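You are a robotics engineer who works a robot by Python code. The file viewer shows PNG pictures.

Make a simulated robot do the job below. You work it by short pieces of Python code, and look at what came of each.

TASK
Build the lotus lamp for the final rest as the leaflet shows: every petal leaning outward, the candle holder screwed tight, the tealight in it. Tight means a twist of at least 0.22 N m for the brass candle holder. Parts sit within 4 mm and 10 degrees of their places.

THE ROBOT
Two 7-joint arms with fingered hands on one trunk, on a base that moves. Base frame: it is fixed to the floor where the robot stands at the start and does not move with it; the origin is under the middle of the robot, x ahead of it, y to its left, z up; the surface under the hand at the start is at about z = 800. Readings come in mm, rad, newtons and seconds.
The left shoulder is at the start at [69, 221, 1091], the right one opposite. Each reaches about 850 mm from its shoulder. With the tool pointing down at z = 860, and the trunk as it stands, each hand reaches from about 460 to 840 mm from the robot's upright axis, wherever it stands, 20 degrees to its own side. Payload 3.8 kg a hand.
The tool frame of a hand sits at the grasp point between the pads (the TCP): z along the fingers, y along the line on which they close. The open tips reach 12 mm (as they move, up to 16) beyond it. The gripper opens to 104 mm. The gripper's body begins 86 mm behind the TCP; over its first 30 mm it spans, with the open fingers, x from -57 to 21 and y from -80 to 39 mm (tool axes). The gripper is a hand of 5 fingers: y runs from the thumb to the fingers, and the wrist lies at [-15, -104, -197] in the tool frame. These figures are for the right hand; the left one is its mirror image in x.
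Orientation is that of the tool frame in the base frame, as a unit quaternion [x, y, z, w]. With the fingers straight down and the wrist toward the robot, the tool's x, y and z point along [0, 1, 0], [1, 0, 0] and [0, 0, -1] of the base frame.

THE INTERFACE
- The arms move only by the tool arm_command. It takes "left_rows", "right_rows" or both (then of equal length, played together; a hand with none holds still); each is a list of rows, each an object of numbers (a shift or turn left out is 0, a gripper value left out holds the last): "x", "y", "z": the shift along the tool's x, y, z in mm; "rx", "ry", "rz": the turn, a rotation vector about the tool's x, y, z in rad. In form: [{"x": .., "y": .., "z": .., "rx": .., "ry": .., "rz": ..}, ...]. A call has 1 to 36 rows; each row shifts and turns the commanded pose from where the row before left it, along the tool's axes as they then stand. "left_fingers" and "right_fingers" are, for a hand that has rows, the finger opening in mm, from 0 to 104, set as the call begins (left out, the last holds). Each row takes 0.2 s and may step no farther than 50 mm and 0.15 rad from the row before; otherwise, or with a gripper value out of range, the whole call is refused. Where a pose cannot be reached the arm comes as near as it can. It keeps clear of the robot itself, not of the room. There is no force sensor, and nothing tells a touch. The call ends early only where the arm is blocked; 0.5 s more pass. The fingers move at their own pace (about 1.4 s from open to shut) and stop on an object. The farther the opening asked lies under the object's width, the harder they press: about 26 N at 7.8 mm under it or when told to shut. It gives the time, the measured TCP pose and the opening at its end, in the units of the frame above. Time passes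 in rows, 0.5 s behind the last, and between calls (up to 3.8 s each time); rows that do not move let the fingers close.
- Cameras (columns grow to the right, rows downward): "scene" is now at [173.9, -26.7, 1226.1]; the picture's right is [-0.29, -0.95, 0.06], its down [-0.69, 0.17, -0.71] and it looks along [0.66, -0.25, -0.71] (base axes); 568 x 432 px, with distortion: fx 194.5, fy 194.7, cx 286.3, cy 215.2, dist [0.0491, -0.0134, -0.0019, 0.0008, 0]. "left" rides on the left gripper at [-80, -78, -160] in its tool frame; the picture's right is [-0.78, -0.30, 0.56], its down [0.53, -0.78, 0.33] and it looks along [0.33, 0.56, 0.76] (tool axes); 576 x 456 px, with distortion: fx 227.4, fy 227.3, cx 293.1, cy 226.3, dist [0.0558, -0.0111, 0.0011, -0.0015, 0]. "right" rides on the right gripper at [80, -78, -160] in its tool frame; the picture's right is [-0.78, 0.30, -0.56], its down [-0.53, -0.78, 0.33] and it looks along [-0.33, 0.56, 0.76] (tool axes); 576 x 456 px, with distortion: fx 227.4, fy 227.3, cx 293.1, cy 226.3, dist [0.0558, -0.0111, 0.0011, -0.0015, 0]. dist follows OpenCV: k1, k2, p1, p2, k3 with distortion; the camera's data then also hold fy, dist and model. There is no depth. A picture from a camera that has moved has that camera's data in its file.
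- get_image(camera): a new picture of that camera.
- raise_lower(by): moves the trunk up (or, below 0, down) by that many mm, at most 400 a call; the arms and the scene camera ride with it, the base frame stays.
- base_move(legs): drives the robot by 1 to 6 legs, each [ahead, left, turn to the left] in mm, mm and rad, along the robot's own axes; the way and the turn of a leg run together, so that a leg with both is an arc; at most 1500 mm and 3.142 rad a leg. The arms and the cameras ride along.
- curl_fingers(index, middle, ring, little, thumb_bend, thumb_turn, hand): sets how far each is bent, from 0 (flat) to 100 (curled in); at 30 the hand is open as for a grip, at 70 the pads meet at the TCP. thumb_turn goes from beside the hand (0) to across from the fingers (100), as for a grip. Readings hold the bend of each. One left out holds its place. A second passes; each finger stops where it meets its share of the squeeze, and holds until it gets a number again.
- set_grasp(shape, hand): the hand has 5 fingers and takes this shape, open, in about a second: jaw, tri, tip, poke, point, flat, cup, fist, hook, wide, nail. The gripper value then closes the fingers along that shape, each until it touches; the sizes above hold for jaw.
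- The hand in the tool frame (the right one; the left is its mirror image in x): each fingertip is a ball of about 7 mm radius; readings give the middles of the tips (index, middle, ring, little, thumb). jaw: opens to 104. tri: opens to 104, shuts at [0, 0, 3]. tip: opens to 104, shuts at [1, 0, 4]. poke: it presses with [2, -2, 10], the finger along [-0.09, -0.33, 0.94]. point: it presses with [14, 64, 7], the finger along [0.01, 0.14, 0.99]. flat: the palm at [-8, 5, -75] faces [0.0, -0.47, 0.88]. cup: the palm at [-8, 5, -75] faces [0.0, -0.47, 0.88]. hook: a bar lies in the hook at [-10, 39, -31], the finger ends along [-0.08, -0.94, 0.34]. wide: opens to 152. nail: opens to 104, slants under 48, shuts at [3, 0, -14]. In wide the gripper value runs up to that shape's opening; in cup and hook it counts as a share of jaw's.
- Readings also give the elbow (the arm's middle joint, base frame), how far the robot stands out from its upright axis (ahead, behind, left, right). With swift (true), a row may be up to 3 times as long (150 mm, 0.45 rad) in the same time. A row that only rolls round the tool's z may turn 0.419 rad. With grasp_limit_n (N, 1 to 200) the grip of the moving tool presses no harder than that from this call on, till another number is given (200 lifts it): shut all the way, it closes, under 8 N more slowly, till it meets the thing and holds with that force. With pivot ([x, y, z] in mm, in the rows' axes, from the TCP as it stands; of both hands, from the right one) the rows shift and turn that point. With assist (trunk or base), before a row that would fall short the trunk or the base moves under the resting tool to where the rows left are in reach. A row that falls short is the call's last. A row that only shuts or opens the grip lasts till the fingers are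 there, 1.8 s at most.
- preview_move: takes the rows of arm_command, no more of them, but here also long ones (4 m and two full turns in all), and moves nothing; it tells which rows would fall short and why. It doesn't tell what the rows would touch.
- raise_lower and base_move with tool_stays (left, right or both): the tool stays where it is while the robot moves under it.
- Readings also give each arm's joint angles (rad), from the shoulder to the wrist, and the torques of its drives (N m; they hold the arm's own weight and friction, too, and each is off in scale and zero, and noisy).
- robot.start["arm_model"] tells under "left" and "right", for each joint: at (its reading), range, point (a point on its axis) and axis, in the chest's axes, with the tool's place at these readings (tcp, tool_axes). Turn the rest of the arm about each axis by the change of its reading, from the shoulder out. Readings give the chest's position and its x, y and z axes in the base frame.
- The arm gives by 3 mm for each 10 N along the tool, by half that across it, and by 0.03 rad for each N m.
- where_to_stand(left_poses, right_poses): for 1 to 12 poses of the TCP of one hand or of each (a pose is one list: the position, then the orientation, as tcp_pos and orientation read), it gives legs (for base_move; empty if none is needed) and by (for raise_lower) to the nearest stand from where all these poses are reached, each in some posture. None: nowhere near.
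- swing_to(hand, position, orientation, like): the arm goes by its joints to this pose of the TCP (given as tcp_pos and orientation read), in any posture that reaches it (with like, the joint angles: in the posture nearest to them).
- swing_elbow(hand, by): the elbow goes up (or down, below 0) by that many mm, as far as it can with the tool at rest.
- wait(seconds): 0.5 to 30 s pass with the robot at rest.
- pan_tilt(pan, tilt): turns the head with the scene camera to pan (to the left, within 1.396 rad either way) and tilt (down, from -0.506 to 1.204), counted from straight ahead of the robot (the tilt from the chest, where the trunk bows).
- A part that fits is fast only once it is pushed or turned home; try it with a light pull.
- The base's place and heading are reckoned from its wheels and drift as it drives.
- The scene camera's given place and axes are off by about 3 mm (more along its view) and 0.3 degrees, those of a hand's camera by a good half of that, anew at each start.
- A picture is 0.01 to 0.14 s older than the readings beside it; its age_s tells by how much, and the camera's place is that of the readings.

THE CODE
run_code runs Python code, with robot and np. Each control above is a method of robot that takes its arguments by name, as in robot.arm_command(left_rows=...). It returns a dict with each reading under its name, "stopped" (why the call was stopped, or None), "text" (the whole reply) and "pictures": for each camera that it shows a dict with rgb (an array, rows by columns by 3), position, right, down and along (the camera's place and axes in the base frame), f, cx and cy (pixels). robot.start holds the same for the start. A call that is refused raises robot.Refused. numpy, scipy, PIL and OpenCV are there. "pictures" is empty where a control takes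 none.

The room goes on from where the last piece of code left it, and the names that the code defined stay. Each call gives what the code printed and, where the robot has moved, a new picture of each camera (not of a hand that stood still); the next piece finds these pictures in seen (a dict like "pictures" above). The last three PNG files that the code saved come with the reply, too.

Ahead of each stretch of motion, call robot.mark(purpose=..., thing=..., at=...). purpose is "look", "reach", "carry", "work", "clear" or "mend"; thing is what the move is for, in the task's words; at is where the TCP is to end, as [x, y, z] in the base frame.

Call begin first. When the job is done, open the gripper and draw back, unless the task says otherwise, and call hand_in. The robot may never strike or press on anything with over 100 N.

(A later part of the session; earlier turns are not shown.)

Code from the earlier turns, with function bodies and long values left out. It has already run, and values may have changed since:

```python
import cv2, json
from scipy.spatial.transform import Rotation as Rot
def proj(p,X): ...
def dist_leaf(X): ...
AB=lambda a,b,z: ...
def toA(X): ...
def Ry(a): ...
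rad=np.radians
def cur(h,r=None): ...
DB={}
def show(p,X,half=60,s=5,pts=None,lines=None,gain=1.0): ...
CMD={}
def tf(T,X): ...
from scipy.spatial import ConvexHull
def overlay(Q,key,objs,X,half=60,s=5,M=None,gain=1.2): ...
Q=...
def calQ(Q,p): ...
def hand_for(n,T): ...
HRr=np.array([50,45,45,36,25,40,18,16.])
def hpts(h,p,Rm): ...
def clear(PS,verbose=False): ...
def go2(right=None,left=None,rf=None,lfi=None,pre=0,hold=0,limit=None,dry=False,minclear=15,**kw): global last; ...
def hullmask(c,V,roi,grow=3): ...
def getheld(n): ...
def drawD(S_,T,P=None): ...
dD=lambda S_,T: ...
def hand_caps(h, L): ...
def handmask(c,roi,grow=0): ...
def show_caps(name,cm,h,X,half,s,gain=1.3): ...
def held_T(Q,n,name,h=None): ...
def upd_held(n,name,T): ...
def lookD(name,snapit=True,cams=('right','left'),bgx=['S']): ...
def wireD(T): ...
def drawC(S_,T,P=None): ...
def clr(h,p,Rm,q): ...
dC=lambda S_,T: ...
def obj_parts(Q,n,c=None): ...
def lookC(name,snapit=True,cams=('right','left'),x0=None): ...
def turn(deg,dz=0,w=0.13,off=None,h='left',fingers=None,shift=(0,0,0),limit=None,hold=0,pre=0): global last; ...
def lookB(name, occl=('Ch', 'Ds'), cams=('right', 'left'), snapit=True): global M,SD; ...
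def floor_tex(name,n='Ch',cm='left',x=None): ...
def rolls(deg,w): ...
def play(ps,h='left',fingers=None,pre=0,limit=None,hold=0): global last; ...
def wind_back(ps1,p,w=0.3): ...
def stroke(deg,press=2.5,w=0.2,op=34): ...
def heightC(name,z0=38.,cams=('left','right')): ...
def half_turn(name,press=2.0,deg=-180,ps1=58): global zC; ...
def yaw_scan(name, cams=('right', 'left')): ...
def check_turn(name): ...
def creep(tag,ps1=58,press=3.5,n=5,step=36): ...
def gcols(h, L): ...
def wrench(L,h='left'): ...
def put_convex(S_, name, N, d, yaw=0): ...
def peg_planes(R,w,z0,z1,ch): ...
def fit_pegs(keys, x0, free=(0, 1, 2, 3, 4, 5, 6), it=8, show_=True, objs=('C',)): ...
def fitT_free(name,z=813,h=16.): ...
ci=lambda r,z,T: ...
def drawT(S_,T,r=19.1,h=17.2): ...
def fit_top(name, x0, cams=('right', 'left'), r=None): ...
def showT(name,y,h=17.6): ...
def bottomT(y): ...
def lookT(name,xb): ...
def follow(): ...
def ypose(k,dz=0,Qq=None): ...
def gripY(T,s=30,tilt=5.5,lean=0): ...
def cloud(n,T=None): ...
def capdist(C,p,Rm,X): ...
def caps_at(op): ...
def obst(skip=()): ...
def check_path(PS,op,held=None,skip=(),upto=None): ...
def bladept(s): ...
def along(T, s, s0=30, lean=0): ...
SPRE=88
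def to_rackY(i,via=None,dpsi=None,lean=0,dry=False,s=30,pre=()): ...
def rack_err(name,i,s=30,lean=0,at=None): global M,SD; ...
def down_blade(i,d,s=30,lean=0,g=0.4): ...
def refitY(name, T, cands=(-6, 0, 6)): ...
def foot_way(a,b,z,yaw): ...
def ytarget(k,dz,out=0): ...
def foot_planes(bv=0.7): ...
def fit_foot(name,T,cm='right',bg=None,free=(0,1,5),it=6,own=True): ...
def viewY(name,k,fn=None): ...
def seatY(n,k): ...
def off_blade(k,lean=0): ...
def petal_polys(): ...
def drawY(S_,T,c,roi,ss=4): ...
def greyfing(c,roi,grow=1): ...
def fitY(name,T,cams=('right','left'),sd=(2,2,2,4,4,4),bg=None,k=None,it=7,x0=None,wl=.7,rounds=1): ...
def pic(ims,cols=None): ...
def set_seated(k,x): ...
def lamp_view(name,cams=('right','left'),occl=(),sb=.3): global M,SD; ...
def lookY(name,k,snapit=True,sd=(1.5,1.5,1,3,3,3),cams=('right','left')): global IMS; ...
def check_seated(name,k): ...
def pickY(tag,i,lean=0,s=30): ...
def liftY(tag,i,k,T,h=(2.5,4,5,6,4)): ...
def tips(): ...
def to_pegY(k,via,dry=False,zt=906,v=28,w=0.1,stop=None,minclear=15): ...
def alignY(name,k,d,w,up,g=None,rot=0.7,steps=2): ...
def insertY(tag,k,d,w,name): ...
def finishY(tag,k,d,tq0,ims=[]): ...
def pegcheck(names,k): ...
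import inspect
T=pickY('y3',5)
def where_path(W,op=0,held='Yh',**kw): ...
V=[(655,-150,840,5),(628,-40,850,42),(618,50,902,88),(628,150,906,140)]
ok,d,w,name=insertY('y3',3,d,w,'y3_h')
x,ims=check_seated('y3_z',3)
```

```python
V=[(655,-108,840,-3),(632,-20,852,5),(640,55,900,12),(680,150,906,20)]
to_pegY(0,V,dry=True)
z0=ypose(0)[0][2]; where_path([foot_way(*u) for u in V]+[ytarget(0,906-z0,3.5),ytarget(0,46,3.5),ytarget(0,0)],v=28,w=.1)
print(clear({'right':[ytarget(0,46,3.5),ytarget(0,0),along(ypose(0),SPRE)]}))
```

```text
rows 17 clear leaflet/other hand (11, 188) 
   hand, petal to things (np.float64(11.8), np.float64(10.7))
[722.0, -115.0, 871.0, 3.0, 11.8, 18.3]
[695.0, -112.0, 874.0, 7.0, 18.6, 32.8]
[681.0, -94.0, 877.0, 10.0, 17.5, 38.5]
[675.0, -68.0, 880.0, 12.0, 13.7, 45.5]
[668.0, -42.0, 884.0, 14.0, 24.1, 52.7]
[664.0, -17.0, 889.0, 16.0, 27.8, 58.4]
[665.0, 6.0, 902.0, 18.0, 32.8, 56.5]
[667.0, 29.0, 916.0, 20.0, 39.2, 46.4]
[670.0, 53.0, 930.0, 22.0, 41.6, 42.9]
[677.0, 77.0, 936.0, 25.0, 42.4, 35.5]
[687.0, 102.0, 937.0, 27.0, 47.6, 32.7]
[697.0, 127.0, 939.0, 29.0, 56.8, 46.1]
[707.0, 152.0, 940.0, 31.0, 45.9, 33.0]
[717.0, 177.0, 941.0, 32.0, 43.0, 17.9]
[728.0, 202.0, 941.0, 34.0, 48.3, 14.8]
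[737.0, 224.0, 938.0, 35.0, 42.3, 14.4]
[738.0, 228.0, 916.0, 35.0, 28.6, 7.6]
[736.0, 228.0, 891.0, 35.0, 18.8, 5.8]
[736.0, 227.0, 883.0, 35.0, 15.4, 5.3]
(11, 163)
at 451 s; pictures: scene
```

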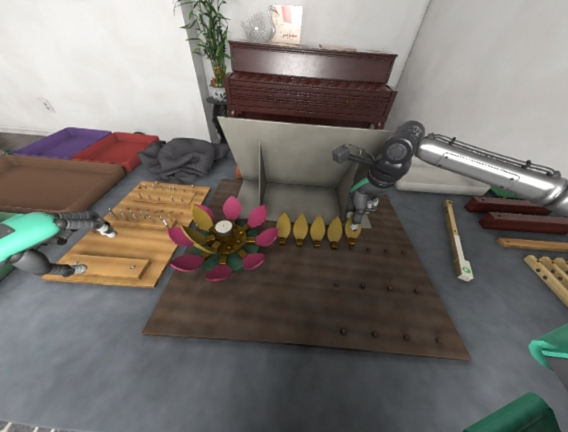

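```python
print(HRr)
def leafc(p,Rm):
    X=hpts('right',p,Rm); dd=dist_leaf(X)-HRr; j=dd.argmin(); return round(float(dd[j]),1),int(j),toA(X[j]).round(0)
for nm,P in [('906',ytarget(0,906-z0,3.5)),('46',ytarget(0,46,3.5)),('12',ytarget(0,12,1.3)),('0',ytarget(0,0)),('along30',along(ypose(0),30)),('alongpre',along(ypose(0),SPRE))]: print(nm,leafc(*P),toA(P[1][:,2]).round(2))
```

```text
[50. 45. 45. 36. 25. 40. 18. 16.]
906 (13.2, 2, array([ 768.,  218., 1042.])) [-0.43 -0.17 -0.89]
46 (10.9, 1, array([ 760.,  206., 1093.])) [-0.43 -0.17 -0.89]
12 (14.2, 1, array([ 758.,  205., 1059.])) [-0.43 -0.17 -0.89]
0 (16.9, 0, array([ 752.,  195., 1104.])) [-0.43 -0.17 -0.89]
along30 (29.2, 1, array([ 745.,  217., 1050.])) [-0.41 -0.18 -0.89]
alongpre (23.9, 5, array([789., 220., 994.])) [-0.21 -0.1  -0.97]
at 451 s; pictures: none, as the robot has not moved
```

```python
def ytilt(k,dz,out=0,tin=0,side=0):
    T=ypose(k,dz); return hand_for('Yh',(tf(T,[out,0,0]),T[1]@Ry(-rad(tin))@Rot.from_rotvec([rad(side),0,0]).as_matrix()))
def to_pegY2(k,via,dry=False,zt=906,v=28,w=0.1,stop=46,minclear=15,tin=0,side=0,out=3.5):
    z0=ypose(k)[0][2]; W=[foot_way(*u) for u in via]+[ytilt(k,zt-z0,out,tin,side),ytilt(k,stop,out,tin,side)]
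    PS=go2(W,dry=True,v=v,w=w); ck=check_path(PS,0,'Yh'); print('   hand, petal to things',ck)
    if dry: return W
    if ck[0]<5 or ck[1]<3.5: raise RuntimeError('too near')
    go2(W,v=v,w=w,minclear=minclear); print('   tips',tips())
W=to_pegY2(0,V,dry=True,tin=4,stop=40); print([leafc(*P) for P in W])
```

```text
rows 17 clear leaflet/other hand (22, 183) 
   hand, petal to things (np.float64(11.8), np.float64(10.7))
[(78.1, 0, array([ 685., -147., 1095.])), (95.6, 1, array([ 675.,  -47., 1050.])), (79.5, 2, array([ 696.,   43., 1036.])), (39.7, 2, array([ 737.,  146., 1042.])), (19.1, 2, array([ 759.,  214., 1045.])), (22.5, 1, array([ 747.,  200., 1089.]))]
at 451 s; pictures: scene
```

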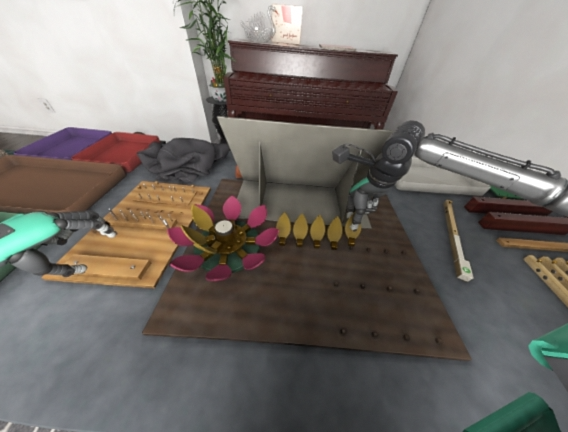

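```python
to_pegY2(0,V,tin=4,stop=40)
d,w=lookY('y4_g',0,sd=(2,2,1,4,4,5)); pic(IMS); print(leafc(*ytarget(0,12.5,1.3)),leafc(*ytarget(0,0)))
```

```text
rows 17 clear leaflet/other hand (22, 183) 
   hand, petal to things (np.float64(11.8), np.float64(10.7))
rows 17 clear leaflet/other hand (22, 183) 
t 455.2 | right A[735.4, 228.6, 925.2] op 0.2 q [1.72, 0.33, -1.35, 1.34, 1.36, -1.53, 0.79]
   err right [-1.4  0.9 -0.2]
   tips [[6.5, 6.3, 2.8], [-8.5, 5.4, 3.9], [-0.7, -6.6, 1.9]]
y4_g fit 0.25 4.8 lamp [674.11, 201.24, 6.73] in hand [  1.31 -11.03  43.92  -0.9   -0.68   5.14] 
   socket-peg (rad,tan,up) [ 3.19  0.28 40.38] deg [ 2.31 -4.53  3.73]
(17.2, 1, array([ 755.,  211., 1059.])) (21.1, 0, array([ 748.,  203., 1104.]))
at 455 s; pictures: scene, right, v2.png
```

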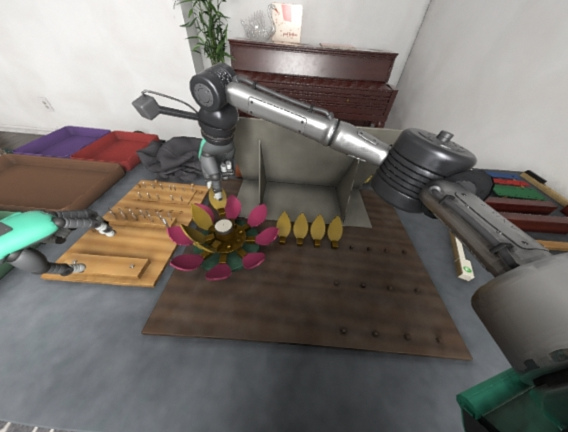

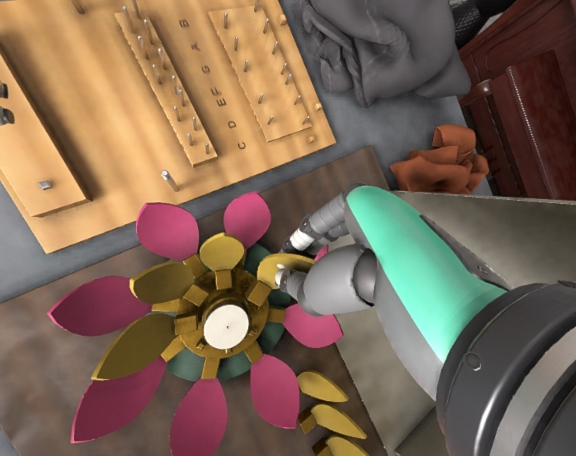

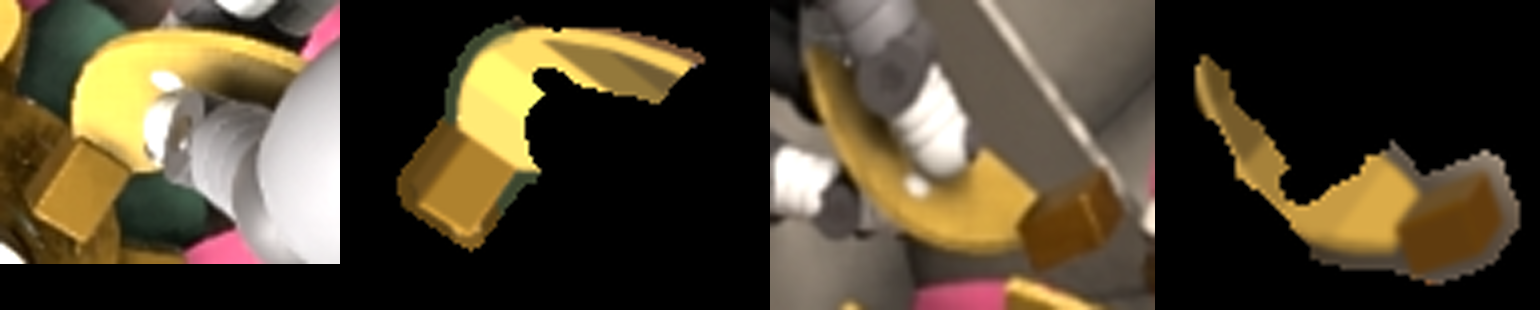

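```python
alignY('y4_g',0,d,w,12.5,rot=0.85,steps=5); d,w=lookY('y4_h',0); print(tips())
ok,d,w,name=insertY('y4',0,d,w,'y4_h'); print(ok,tips())
```

```text
y4_h fit 0.24 4.5 lamp [674.11, 201.19, 6.76] in hand [  0.63 -10.87  43.8   -1.02  -1.11   3.94] 
   socket-peg (rad,tan,up) [ 1.55 -2.45 11.02] deg [ 0.45 -0.55  1.92]
[[6.5, 6.3, 2.8], [-8.5, 5.4, 3.9], [-0.7, -6.6, 1.9]]
y4_h2 fit 0.25 4.5 lamp [674.11, 201.18, 6.72] in hand [  0.56 -10.99  42.94  -1.78  -1.28   3.23] 
   socket-peg (rad,tan,up) [ 1.74 -0.07 12.58] deg [ 0.7  -1.45  2.65]
t 458.2 | right A[735.7, 228.8, 886.2] op 0.2 q [1.68, 0.28, -1.38, 1.26, 1.34, -1.54, 0.81]
   force [ 0.2 -0.9 -0.2]
y4_i fit 0.23 4.4 lamp [674.1, 201.18, 6.76] in hand [  0.56 -10.99  42.94  -1.78  -1.28   3.23] 
   socket-peg (rad,tan,up) [1.34 0.95 4.85] deg [ 0.76 -1.46  2.64]
t 459.2 | right A[735.6, 230.4, 882.4] op 0.2 q [1.67, 0.28, -1.38, 1.25, 1.34, -1.53, 0.8]
   force [-1.8 -2.4 -3.4]
y4_s fit 0.23 4.4 lamp [674.13, 201.13, 6.75] in hand [  0.88 -10.95  41.79  -3.45  -1.43   2.98] 
   socket-peg (rad,tan,up) [3.16 1.83 1.74] deg [ 0.82 -3.28  2.88]
Traceback (most recent call last):
  File "code222", line 2, in <module>
    ok,d,w,name=insertY('y4',0,d,w,'y4_h'); print(ok,tips())
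                ~~~~~~~^^^^^^^^^^^^^^^^^^^
  File "code198", line 11, in insertY
    finishY(tag,k,d,tq0,ims); return True,d,w,name
    ~~~~~~~^^^^^^^^^^^^^^^^^
  File "code198", line 14, in finishY
    if d[2]>1.3 or np.abs(w).max()>6.5: raise RuntimeError('not seated')
                                        ^^^^^^^^^^^^^^^^^^^^^^^^^^^^^^^^
RuntimeError: not seated
at 459 s; pictures: scene, right, v3.png
```

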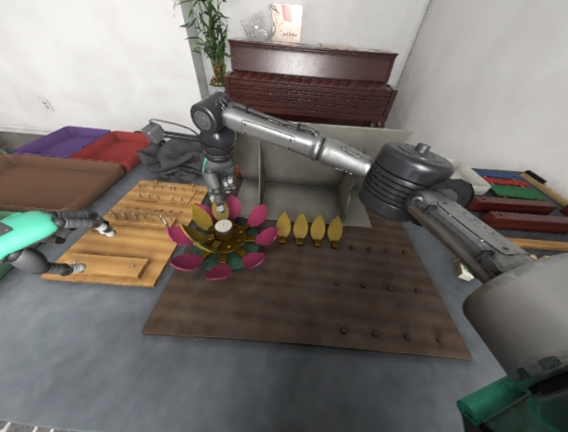

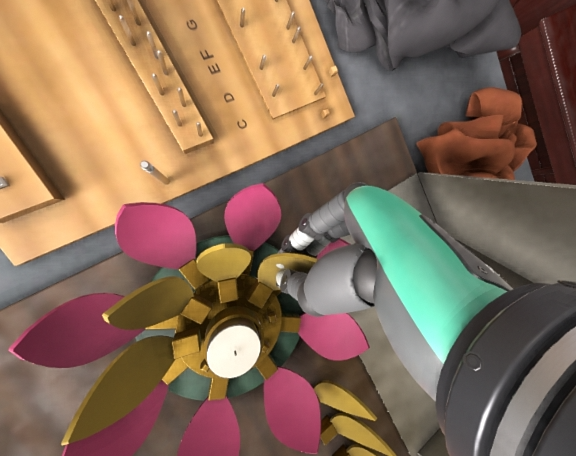

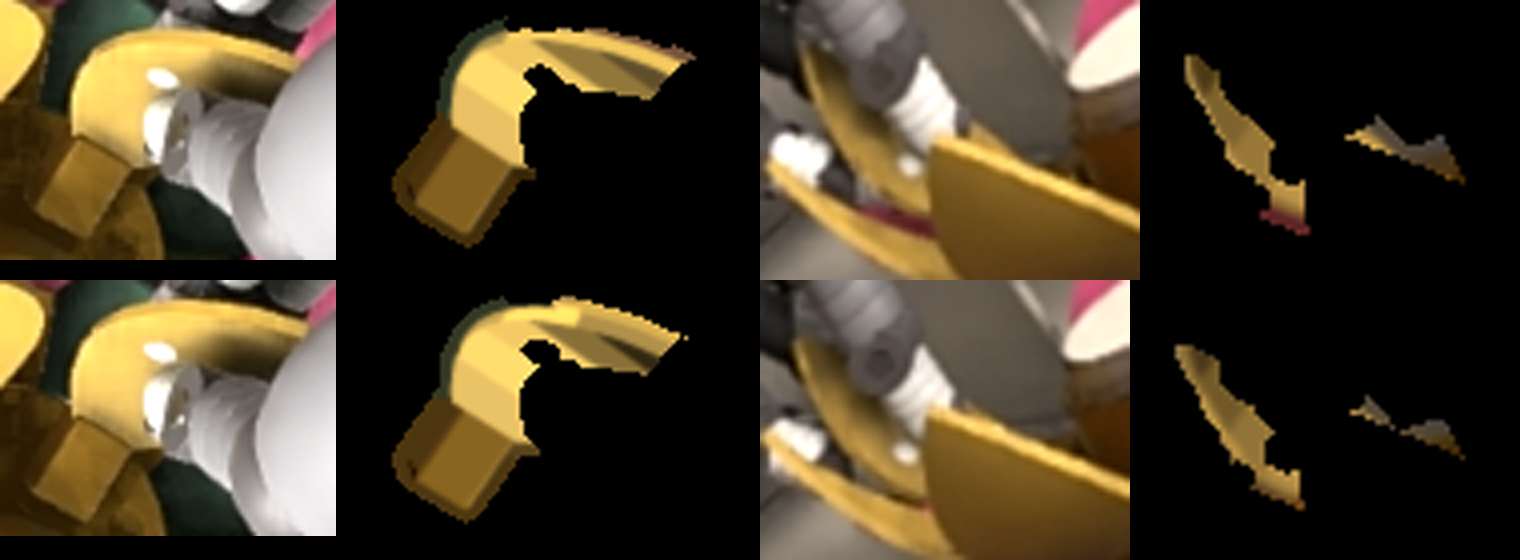

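```python
c=calQ(Q,DB['y4_s','right']); X=ypose(0)[0]
Q['Ytmp.T']=lambda Qq: ypose(0,0,Qq)
ims=[show(c,X+[0,0,6],40,9,gain=2.0)]
try: ims.append(overlay(Q,('y4_s','right'),['Ytmp','Ys1'],X+[0,0,6],40,9,gain=2.0))
except Exception as e: print(e)
c2=calQ(Q,DB['y4_s','left']); ims.append(show(c2,X+[0,0,30],60,6,gain=1.3))
try: ims.append(overlay(Q,('y4_s','left'),['Ytmp','Ys1'],X+[0,0,30],60,6,gain=1.3))
except Exception as e: print(e)
pic(ims,2); print(toA(CMD['right'][0]),toA(cur('right')[0]))
```

```text
[736.57286105 229.71063118 881.31416367] [735.62812 230.36276 882.4    ]
at 459 s; pictures: v4.png
```

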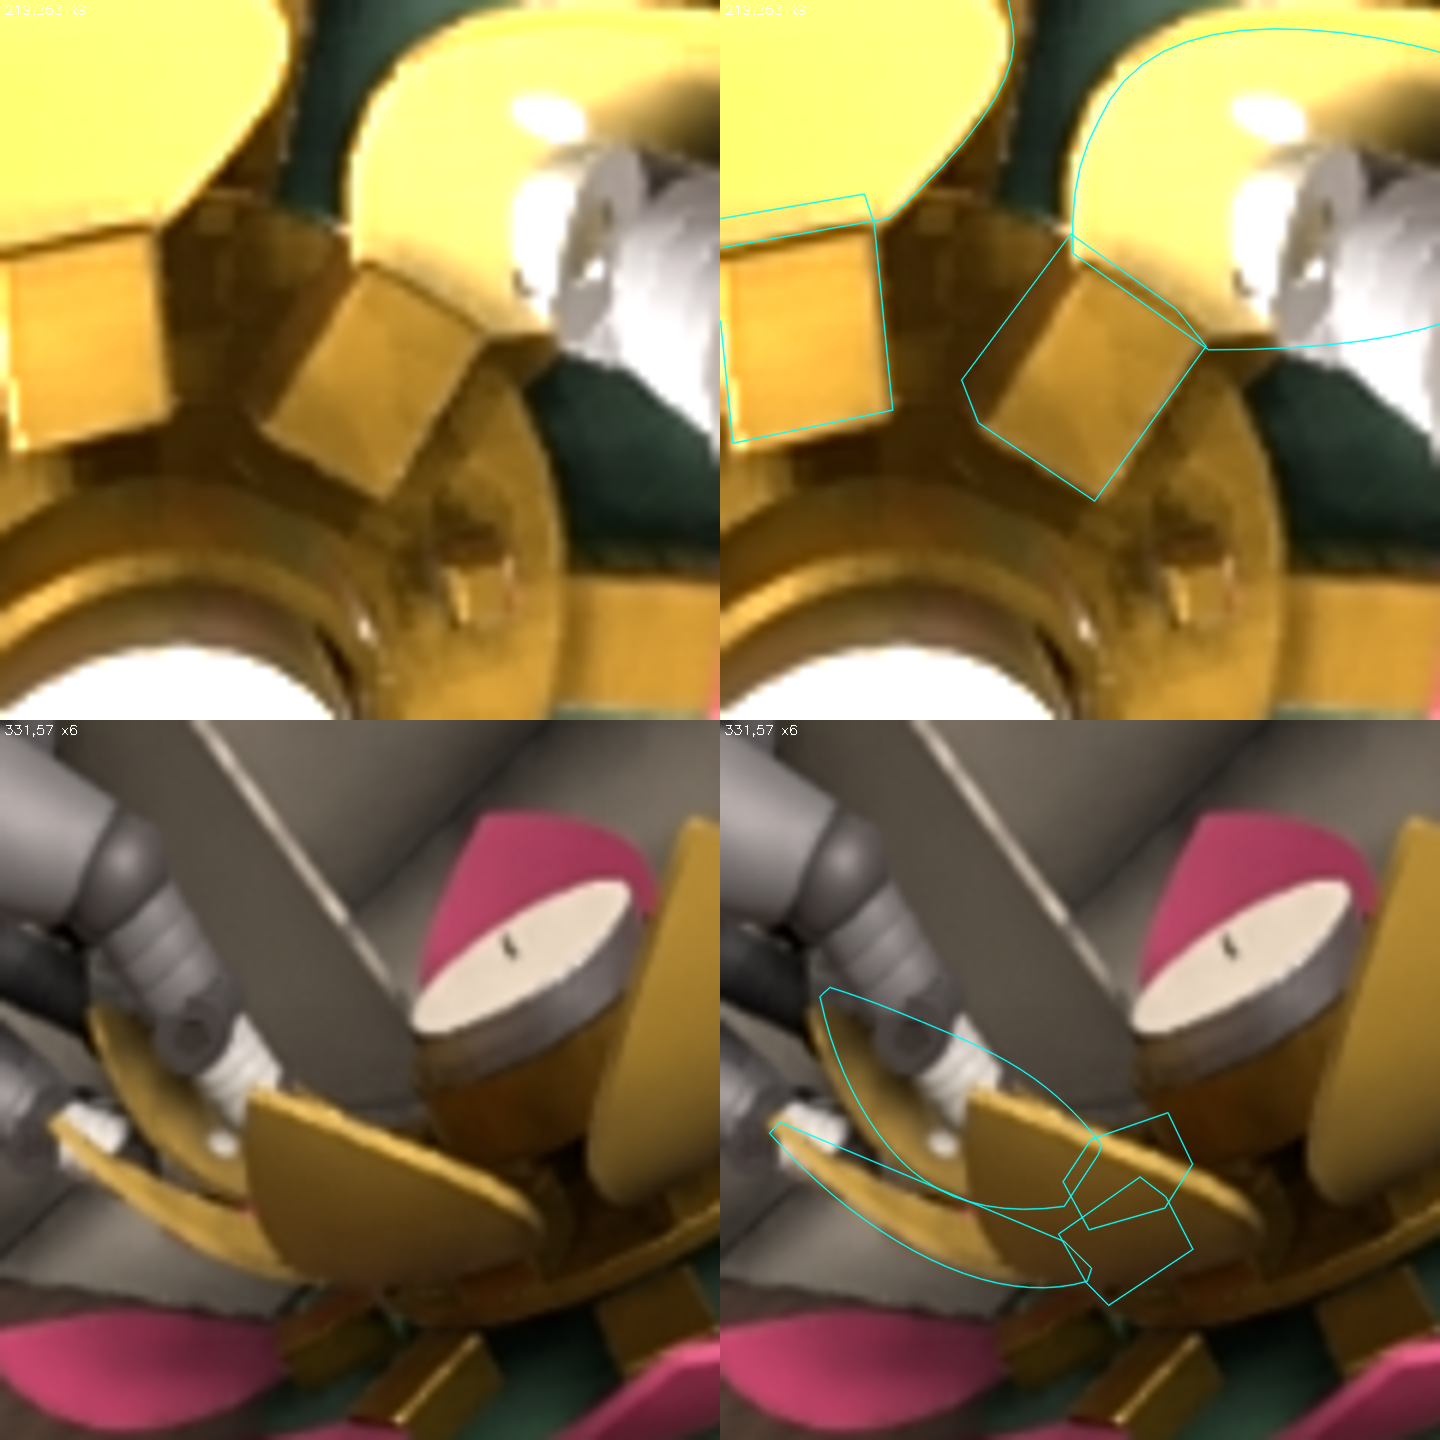

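```python
off_blade(0); x,ims=check_seated('y4_z',0)
X=ypose(0)[0]; pic(ims); pic([overlay(Q,('y4_z','right'),['Ytmp'],X+[0,0,6],40,9,gain=1.6),overlay(Q,('y4_z','left'),['Ytmp'],X+[0,0,30],60,6,gain=1.3)])
```

```text
t 459.9 | right A[734.8, 229.0, 880.3] op 3.6 q [1.67, 0.28, -1.38, 1.26, 1.34, -1.53, 0.81]
rows 5 clear leaflet/other hand (24, 153) 
t 461.6 | right A[750.4, 234.5, 935.8] op 22.5 q [1.78, 0.33, -1.4, 1.43, 1.21, -1.52, 1.02]
   err right [-0.7 -1.3 -3.2]
   seated 0 [ 0.02  0.9  -1.26  0.9   0.5   0.85] fit 0.27 3.6 lamp [674.14, 201.11, 6.74]
at 462 s; pictures: scene, right, v5.png, v6.png
```

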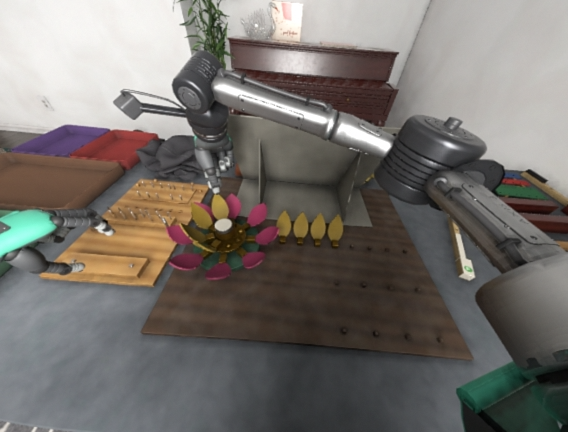

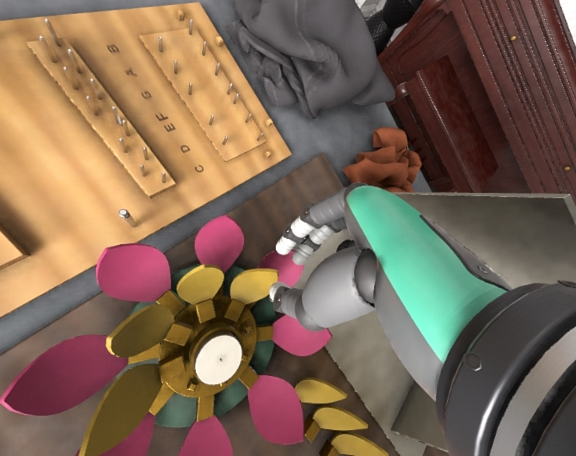

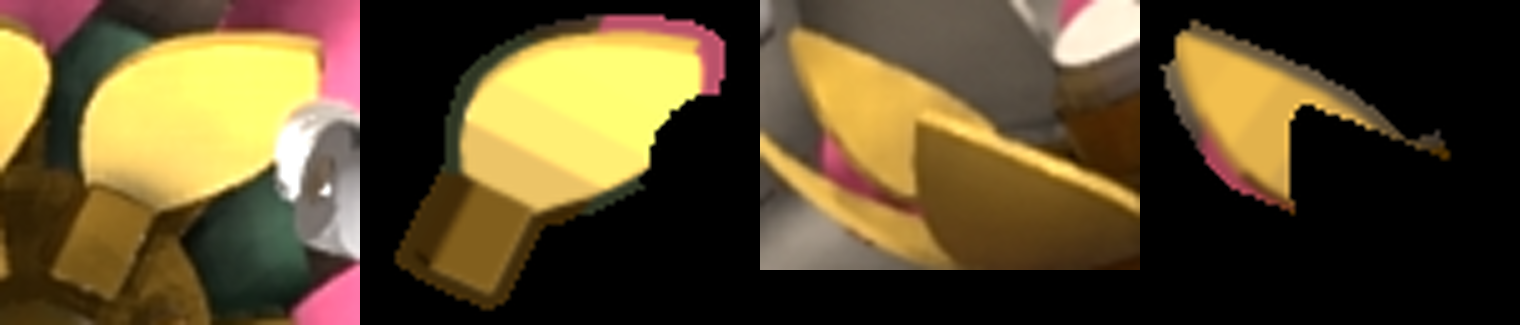

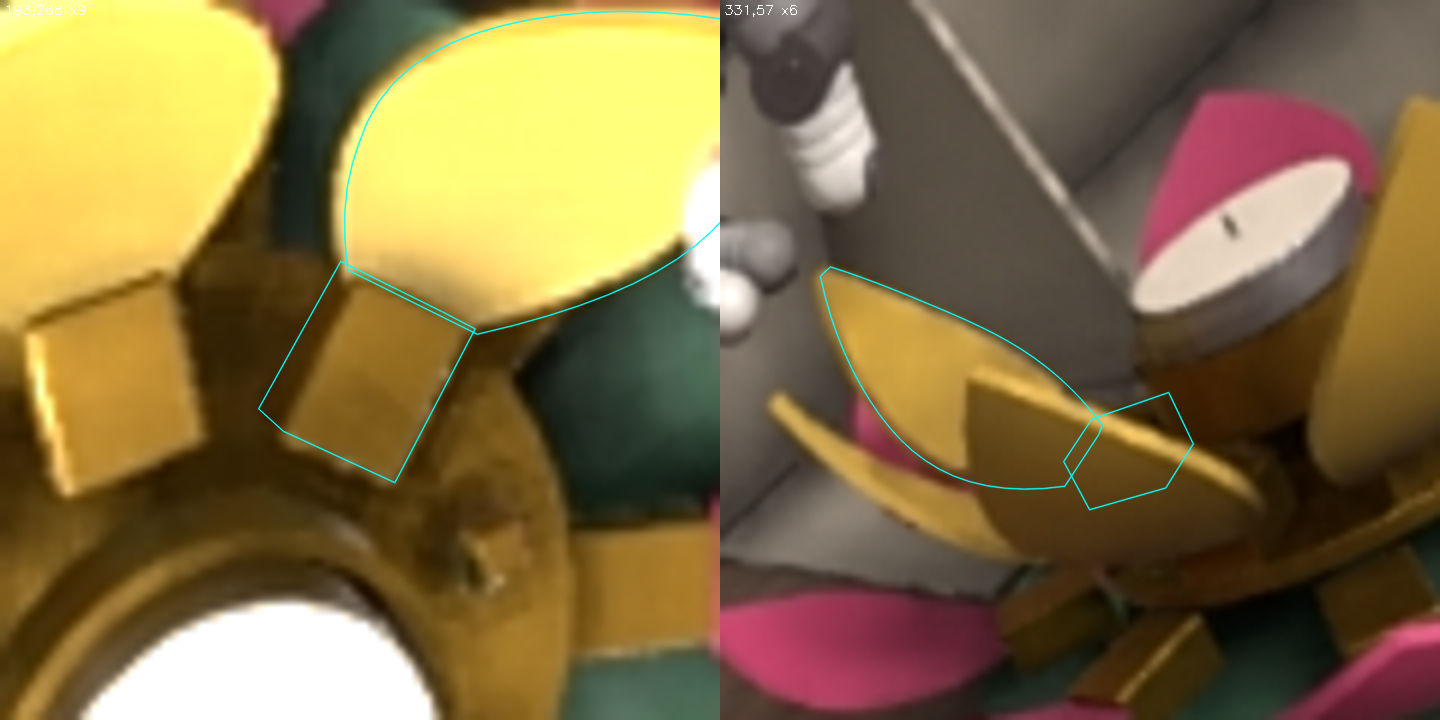

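```python
lookY.__defaults__=(True,(1.5,1.5,0.25,3,3,3),('right','left'))
to_rackY(3,via=[(AB(745,205,952),.12),(AB(728,80,945),.6),(AB(732,-20,930),.95)],dry=True)
```

```text
rows 9 clear leaflet/other hand (23, 186) 
   hand to things 12.6
at 462 s; pictures: scene
```

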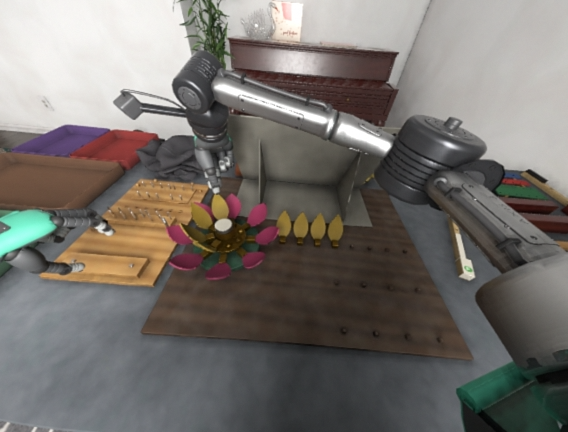

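```python
to_rackY(3,via=[(AB(745,205,952),.12),(AB(728,80,945),.6),(AB(732,-20,930),.95)])
T=pickY('y5',3)
try: liftY('y5',3,4,T)
except RuntimeError as e: print(e)
V=[(655,-62,840,3),(620,-15,850,50),(600,25,862,100),(600,70,902,145),(612,135,906,185)]
W=to_pegY2(4,V,dry=True,stop=44); where_path(W,v=28,w=.1)
```

```text
rows 9 clear leaflet/other hand (23, 186) 
   hand to things 12.6
rows 9 clear leaflet/other hand (23, 186) 
t 463.8 | right A[749.4, -75.0, 903.2] op 23.3 q [1.63, 1.32, -1.34, 2.14, 1.22, -1.5, 1.16]
   err right [-1.8 -3.  -0. ]
y5_a fit 0.28 target in tool [ 3.48  1.33 -2.63] turn [-0.4 -0.7 -0.3]
rows 5 clear leaflet/other hand (32, 398) 
t 465.3 | right A[733.2, -74.3, 849.6] op 23.3 q [1.54, 1.25, -1.37, 2.0, 1.34, -1.49, 1.09]
   err right [-1.4 -3.4  0.4]
y5_b fit 0.41 target in tool [ 0.79  0.8  -1.28] turn [-0.  -0.1  0.4]
t 466.6 | right A[733.4, -74.3, 849.1] op 0.0 q [1.54, 1.25, -1.37, 2.0, 1.33, -1.49, 1.09]
   tips [8.7, 5.5, 4.1] [-5.9, 6.4, 3.4] [0.0, -8.7, 3.2]
t 467.9 | right A[734.2, -71.9, 868.2] op 0.0 q [1.56, 1.24, -1.34, 2.0, 1.36, -1.54, 1.09]
   tips [8.9, 4.2, 4.7] [-10.3, 5.9, 3.9] [-0.1, -7.7, 2.8]
   in hand [-2.27, -12.95, 43.88, 0.97, -0.64, -4.68] fit 0.17 78
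   in hand [ -2.29 -12.66  43.71   0.16  -0.25  -4.65] fit 4.0 over rack [ 1.1 -1.7 21.9  1.7  0.1  4.4]
rows 39 clear leaflet/other hand (47, 168) 
   hand, petal to things (np.float64(10.8), np.float64(12.1))
[721.0, -68.0, 871.0, 0.0, 10.8, 23.3]
[695.0, -61.0, 873.0, -1.0, 15.6, 33.8]
[682.0, -54.0, 874.0, 2.0, 19.4, 40.9]
[676.0, -45.0, 875.0, 8.0, 17.0, 44.6]
[671.0, -37.0, 877.0, 14.0, 17.8, 48.3]
[665.0, -29.0, 878.0, 19.0, 23.2, 50.4]
[659.0, -20.0, 879.0, 25.0, 29.8, 52.2]
[654.0, -12.0, 880.0, 31.0, 31.5, 54.9]
[648.0, -4.0, 881.0, 36.0, 38.1, 58.3]
[642.0, 5.0, 883.0, 42.0, 37.5, 61.8]
[637.0, 12.0, 884.0, 48.0, 29.6, 66.1]
[632.0, 17.0, 885.0, 53.0, 26.8, 69.2]
[627.0, 22.0, 887.0, 59.0, 27.4, 67.5]
[621.0, 27.0, 888.0, 65.0, 30.6, 64.1]
[616.0, 33.0, 889.0, 70.0, 33.7, 60.8]
[611.0, 38.0, 891.0, 76.0, 28.8, 58.1]
[606.0, 43.0, 892.0, 82.0, 24.8, 55.6]
[601.0, 48.0, 894.0, 87.0, 20.5, 52.1]
[596.0, 53.0, 895.0, 93.0, 16.7, 47.1]
[592.0, 58.0, 899.0, 99.0, 17.6, 43.2]
[590.0, 62.0, 904.0, 105.0, 20.8, 40.5]
[587.0, 66.0, 909.0, 110.0, 24.1, 38.3]
[585.0, 70.0, 914.0, 116.0, 28.4, 36.5]
[582.0, 74.0, 919.0, 122.0, 32.1, 35.1]
[580.0, 78.0, 924.0, 127.0, 35.8, 34.1]
[577.0, 82.0, 929.0, 133.0, 40.4, 31.2]
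[575.0, 86.0, 934.0, 139.0, 45.4, 29.5]
[575.0, 91.0, 936.0, 144.0, 47.3, 26.7]
[576.0, 98.0, 936.0, 150.0, 48.1, 24.1]
[577.0, 104.0, 937.0, 156.0, 49.6, 24.3]
[578.0, 110.0, 937.0, 161.0, 50.4, 24.7]
[579.0, 117.0, 938.0, 167.0, 50.5, 25.8]
[580.0, 123.0, 939.0, 173.0, 51.2, 29.4]
[581.0, 129.0, 939.0, 178.0, 52.5, 35.0]
[587.0, 139.0, 939.0, -176.0, 54.4, 45.0]
[595.0, 151.0, 939.0, -170.0, 58.7, 37.1]
[604.0, 163.0, 939.0, -165.0, 48.5, 25.2]
[610.0, 171.0, 934.0, -160.0, 39.1, 15.3]
[610.0, 171.0, 926.0, -160.0, 34.8, 12.1]
at 468 s; pictures: scene, right, v7.png
```

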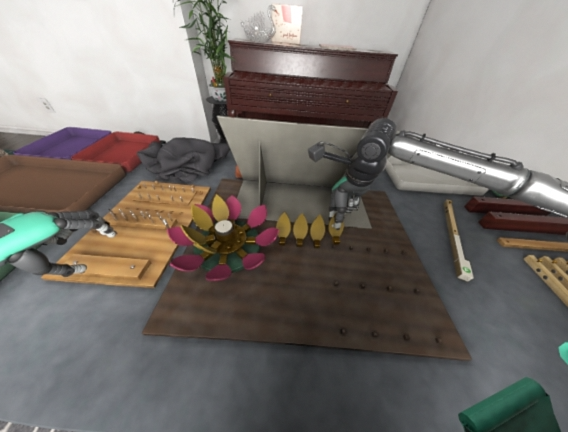

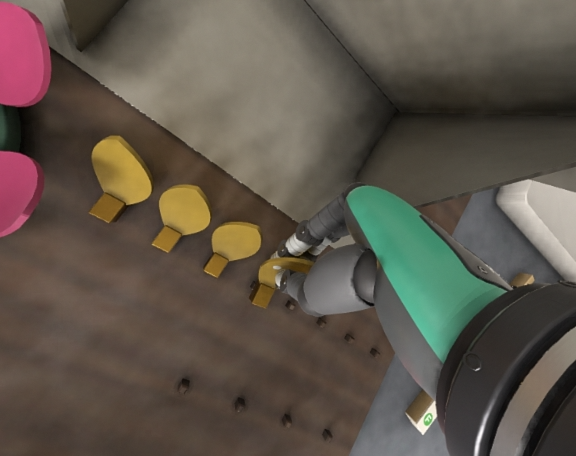

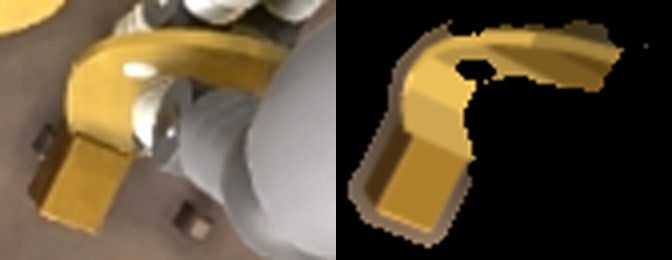

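```python
to_pegY2(4,V,stop=44,w=0.11)
d,w=lookY('y5_g',4,sd=(2,2,.5,4,4,5)); pic(IMS)
```

```text
rows 36 clear leaflet/other hand (47, 168) 
   hand, petal to things (np.float64(10.8), np.float64(12.1))
rows 36 clear leaflet/other hand (47, 168) 
t 475.5 | right A[608.9, 170.6, 923.9] op 0.0 q [1.7, 0.4, -1.34, 1.81, 1.74, -1.78, -1.7]
   err right [-1.  -0.4 -2.2]
   tips [[8.5, 4.7, 5.0], [-10.3, 5.9, 3.9], [-0.1, -7.7, 2.8]]
Traceback (most recent call last):
  File "code227", line 2, in <module>
    d,w=lookY('y5_g',4,sd=(2,2,.5,4,4,5)); pic(IMS)
        ~~~~~^^^^^^^^^^^^^^^^^^^^^^^^^^^^
  File "code194", line 13, in lookY
    e0=lamp_view(name,occl=['Yh']); T=held_T(Q,'Yh',name); x,e,IMS=fitY(name,T,cams=cams,sd=sd,k=k,rounds=2,it=5); Tn=rel_pose(x,T); upd_held('Yh',name,Tn); d,w=rel(Tn,ypose(k),SOCK['Y'])
                                                                   ~~~~^^^^^^^^^^^^^^^^^^^^^^^^^^^^^^^^^^^^^^^^^^
  File "code105", line 48, in hullmask
    x0,y0,x1,y1=roi; uv=proj(c,V)-[x0,y0]; m=np.zeros((y1-y0,x1-x0),np.uint8); cv2.fillConvexPoly(m,np.round(uv[ConvexHull(uv).vertices]*16).astype(np.int32),1,cv2.LINE_8,4)
                                                                                                                ~~~~~~~~~~^^^^
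scipy.spatial._qhull.QhullError: QH6421 qhull internal error (qh_maxsimplex): qh.MAXwidth required for qh_maxsimplex.  Used to estimate determinate

While executing:  | qhull i Qt
Options selected for Qhull 2020.2.r 2020/08/31:
  run-id 1547535437  incidence  Qtriangulate  _pre-merge  _zero-centrum
  _max-width  0  Error-roundoff 8.9e-12  _one-merge 4.5e-11
  _near-inside 2.2e-10  Visible-distance 1.8e-11  U-max-coplanar 1.8e-11
  Width-outside 3.6e-11  _wide-facet 1.1e-10  _maxoutside 5.4e-11

A Qhull internal error has occurred.  Please send the input and output to
qhull_bug@qhull.org. If you can duplicate the error with logging ('T4z'), please
include the log file.
at 475 s; pictures: scene, right
```

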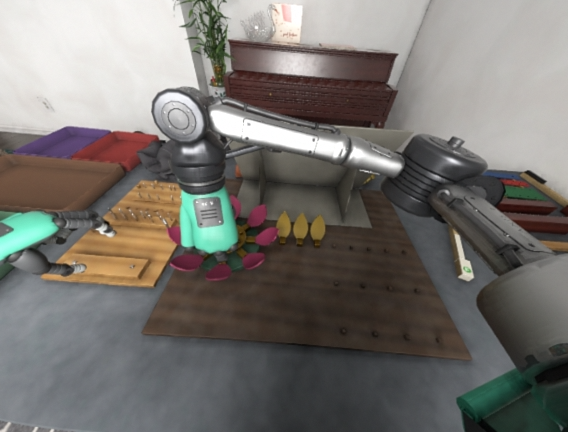

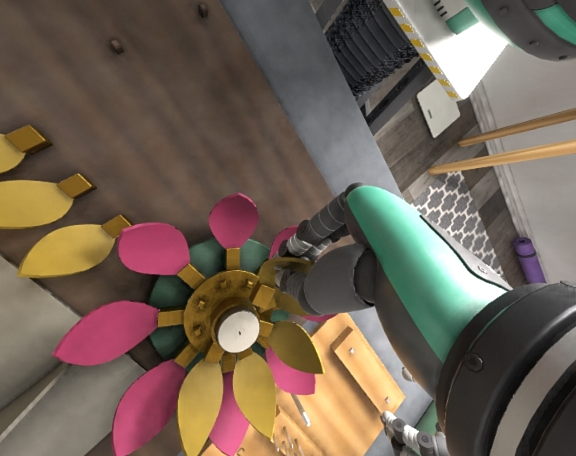

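```python
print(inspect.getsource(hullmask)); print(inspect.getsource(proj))
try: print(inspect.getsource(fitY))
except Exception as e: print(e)
import traceback
try: lookY('y5_g',4,snapit=False,sd=(2,2,.5,4,4,5))
except Exception: print(traceback.format_exc()[:1500])
print(getheld('Yh'))
```

```text
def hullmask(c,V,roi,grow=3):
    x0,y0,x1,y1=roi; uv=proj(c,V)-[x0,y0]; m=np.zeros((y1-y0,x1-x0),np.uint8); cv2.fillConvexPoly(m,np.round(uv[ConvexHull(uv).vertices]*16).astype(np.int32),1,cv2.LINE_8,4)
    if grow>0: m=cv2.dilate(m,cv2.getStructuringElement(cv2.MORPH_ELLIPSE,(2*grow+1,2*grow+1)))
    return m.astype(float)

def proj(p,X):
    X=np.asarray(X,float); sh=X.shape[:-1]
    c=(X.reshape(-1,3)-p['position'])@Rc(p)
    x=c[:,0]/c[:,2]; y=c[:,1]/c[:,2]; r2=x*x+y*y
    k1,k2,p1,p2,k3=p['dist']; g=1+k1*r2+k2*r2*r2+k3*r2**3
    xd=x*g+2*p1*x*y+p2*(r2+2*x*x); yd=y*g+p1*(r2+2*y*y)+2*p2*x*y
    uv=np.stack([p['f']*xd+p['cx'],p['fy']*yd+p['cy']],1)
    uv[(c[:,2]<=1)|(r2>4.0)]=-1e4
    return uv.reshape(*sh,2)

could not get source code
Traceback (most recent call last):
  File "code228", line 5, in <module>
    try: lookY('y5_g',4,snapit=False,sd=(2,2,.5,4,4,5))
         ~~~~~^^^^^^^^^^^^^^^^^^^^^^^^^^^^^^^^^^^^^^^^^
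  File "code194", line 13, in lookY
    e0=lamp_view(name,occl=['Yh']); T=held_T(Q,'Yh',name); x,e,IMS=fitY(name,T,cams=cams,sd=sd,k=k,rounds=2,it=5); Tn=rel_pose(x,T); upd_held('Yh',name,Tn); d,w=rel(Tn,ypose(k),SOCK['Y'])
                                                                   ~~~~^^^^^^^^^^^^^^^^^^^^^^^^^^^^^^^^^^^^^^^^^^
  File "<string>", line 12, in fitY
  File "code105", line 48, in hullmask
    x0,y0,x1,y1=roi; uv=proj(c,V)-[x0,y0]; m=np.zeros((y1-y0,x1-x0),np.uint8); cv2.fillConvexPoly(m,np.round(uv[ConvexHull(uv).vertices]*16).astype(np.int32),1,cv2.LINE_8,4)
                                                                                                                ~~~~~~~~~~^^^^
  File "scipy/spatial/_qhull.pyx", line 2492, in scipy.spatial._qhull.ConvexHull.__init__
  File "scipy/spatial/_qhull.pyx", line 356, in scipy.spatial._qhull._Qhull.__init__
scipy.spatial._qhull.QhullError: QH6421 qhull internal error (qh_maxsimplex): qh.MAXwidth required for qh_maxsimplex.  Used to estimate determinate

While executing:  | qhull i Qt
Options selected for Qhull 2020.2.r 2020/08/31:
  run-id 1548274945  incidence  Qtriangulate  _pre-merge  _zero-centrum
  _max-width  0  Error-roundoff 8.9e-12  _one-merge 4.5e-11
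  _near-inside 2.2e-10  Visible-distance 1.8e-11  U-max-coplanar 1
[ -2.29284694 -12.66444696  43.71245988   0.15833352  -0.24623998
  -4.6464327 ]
at 475 s; pictures: none, as the robot has not moved
```

```python
def hullmask(c,V,roi,grow=3):
    x0,y0,x1,y1=roi; u=proj(c,V); m=np.zeros((y1-y0,x1-x0),np.uint8); ok=u[:,0]>-9000
    if ok.sum()<3: return m.astype(float)
    uv=u[ok]-[x0,y0]
    try: hv=ConvexHull(uv).vertices
    except Exception: return m.astype(float)
    cv2.fillConvexPoly(m,np.round(uv[hv]*16).astype(np.int32),1,cv2.LINE_8,4)
    if grow>0: m=cv2.dilate(m,cv2.getStructuringElement(cv2.MORPH_ELLIPSE,(2*grow+1,2*grow+1)))
    return m.astype(float)
d,w=lookY('y5_g',4,snapit=False,sd=(2,2,.5,4,4,5)); pic(IMS)
pic([overlay(Q,('y5_g','right'),['Yh'],held_T(Q,'Yh','y5_g')[0],45,8,gain=1.6),overlay(Q,('y5_g','left'),['Yh'],held_T(Q,'Yh','y5_g')[0]+[0,0,20],60,6,gain=1.3)])
```

```text
y5_g fit 0.28 2.9 lamp [673.99, 201.08, 6.78] in hand [ -2.32 -12.67  43.73   0.24  -0.26  -4.65] 
   socket-peg (rad,tan,up) [ 3.91  0.06 42.  ] deg [-0.17  0.25  0.38]
at 475 s; pictures: v8.png, v9.png
```

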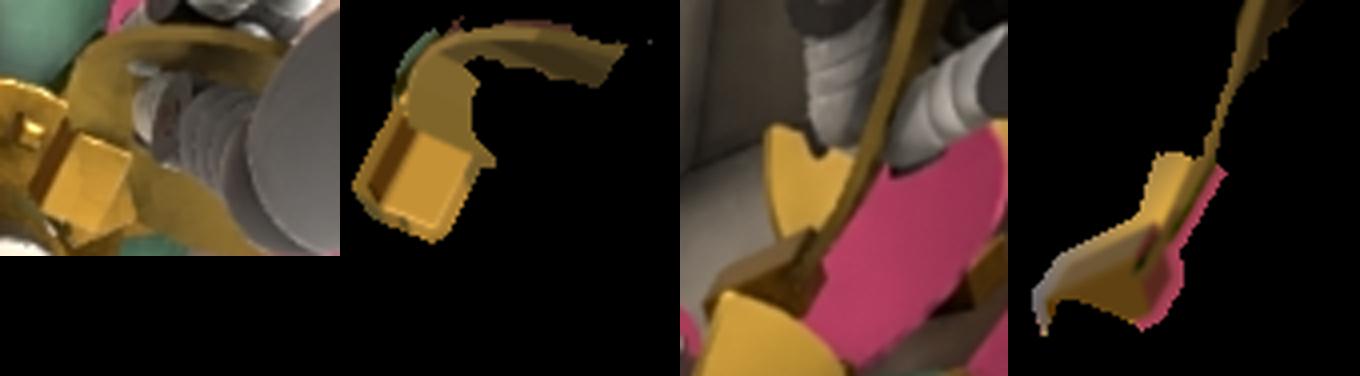

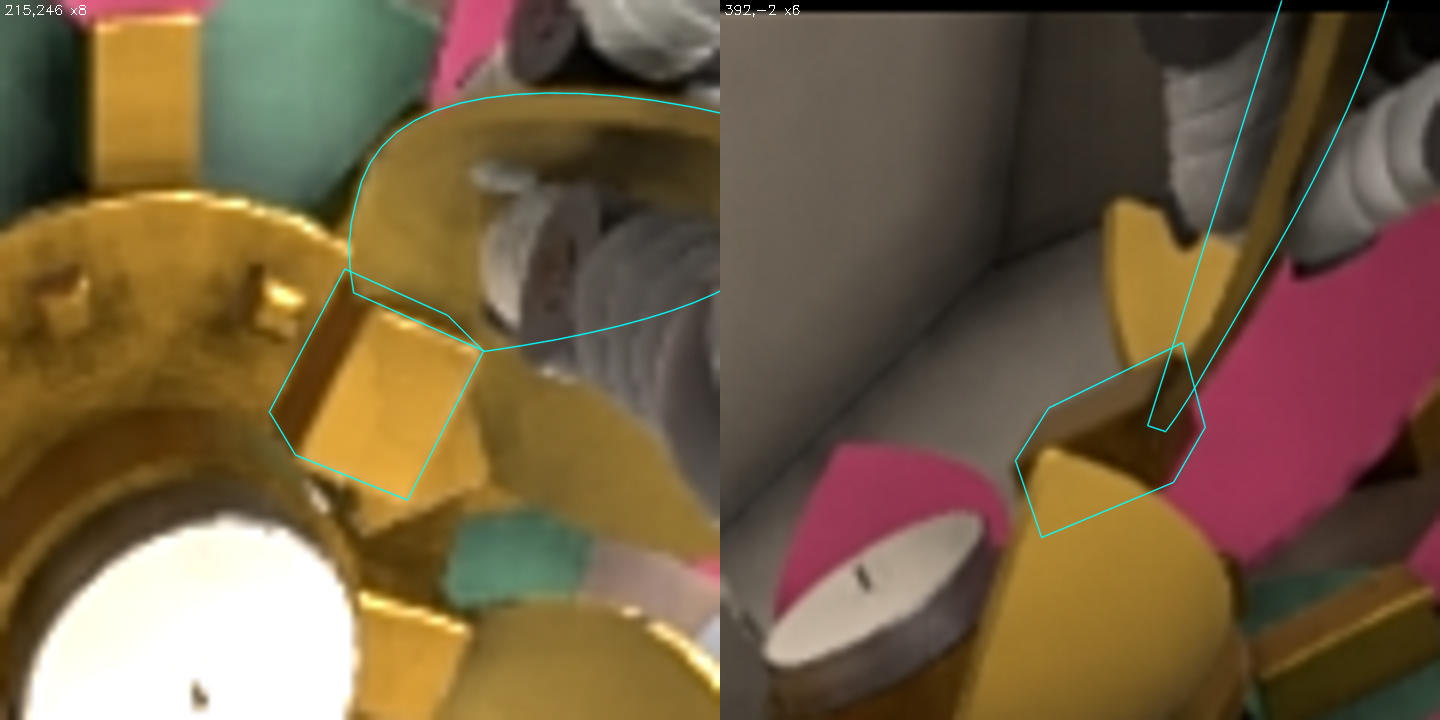

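```python
AIM=np.array([1.1,0.5,0])
alignY('y5_g',4,d,w,12.5,rot=0,steps=5); d,w=lookY('y5_h',4); print(tips())
ok,d,w,name=insertY('y5',4,d,w,'y5_h'); print(ok,tips())
```

```text
y5_h fit 0.31 2.4 lamp [673.94, 201.09, 6.74] in hand [ -2.28 -13.22  43.99  -0.45  -0.62 -11.27] 
   socket-peg (rad,tan,up) [ 2.41  0.87 12.52] deg [ 2.51 -0.5   6.31]
[[9.7, 3.1, 4.0], [-6.1, 6.0, 4.2], [-0.1, -7.7, 2.8]]
y5_h2 fit 0.29 2.2 lamp [673.89, 201.08, 6.73] in hand [ -2.54 -13.54  44.61   1.29   0.55 -11.33] 
   socket-peg (rad,tan,up) [ 0.04  0.59 11.73] deg [1.4  1.49 0.49]
t 478.8 | right A[609.7, 172.4, 887.1] op 0.0 q [1.62, 0.43, -1.36, 1.83, 1.66, -1.69, -1.64]
   force [-0.8 -0.2 -0.1]
y5_i fit 0.29 2.2 lamp [673.84, 201.03, 6.68] in hand [ -3.01 -14.13  44.98   2.41   0.74 -11.88] 
   socket-peg (rad,tan,up) [ 0.4  -0.35  4.76] deg [1.84 2.59 0.94]
t 479.7 | right A[609.2, 172.8, 881.4] op 0.0 q [1.61, 0.43, -1.37, 1.83, 1.65, -1.68, -1.64]
   force [ 0.2  1.2 -2.3]
y5_s fit 0.28 2.1 lamp [673.76, 201.04, 6.67] in hand [ -2.74 -14.96  45.11   3.69   1.27 -10.79] 
   socket-peg (rad,tan,up) [-0.19 -0.25 -0.43] deg [ 1.97  3.82 -0.3 ]
True [[9.7, 3.1, 4.0], [-7.5, 6.2, 3.9], [-0.6, -8.2, 2.4]]
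at 480 s; pictures: scene, right, v10.png
```

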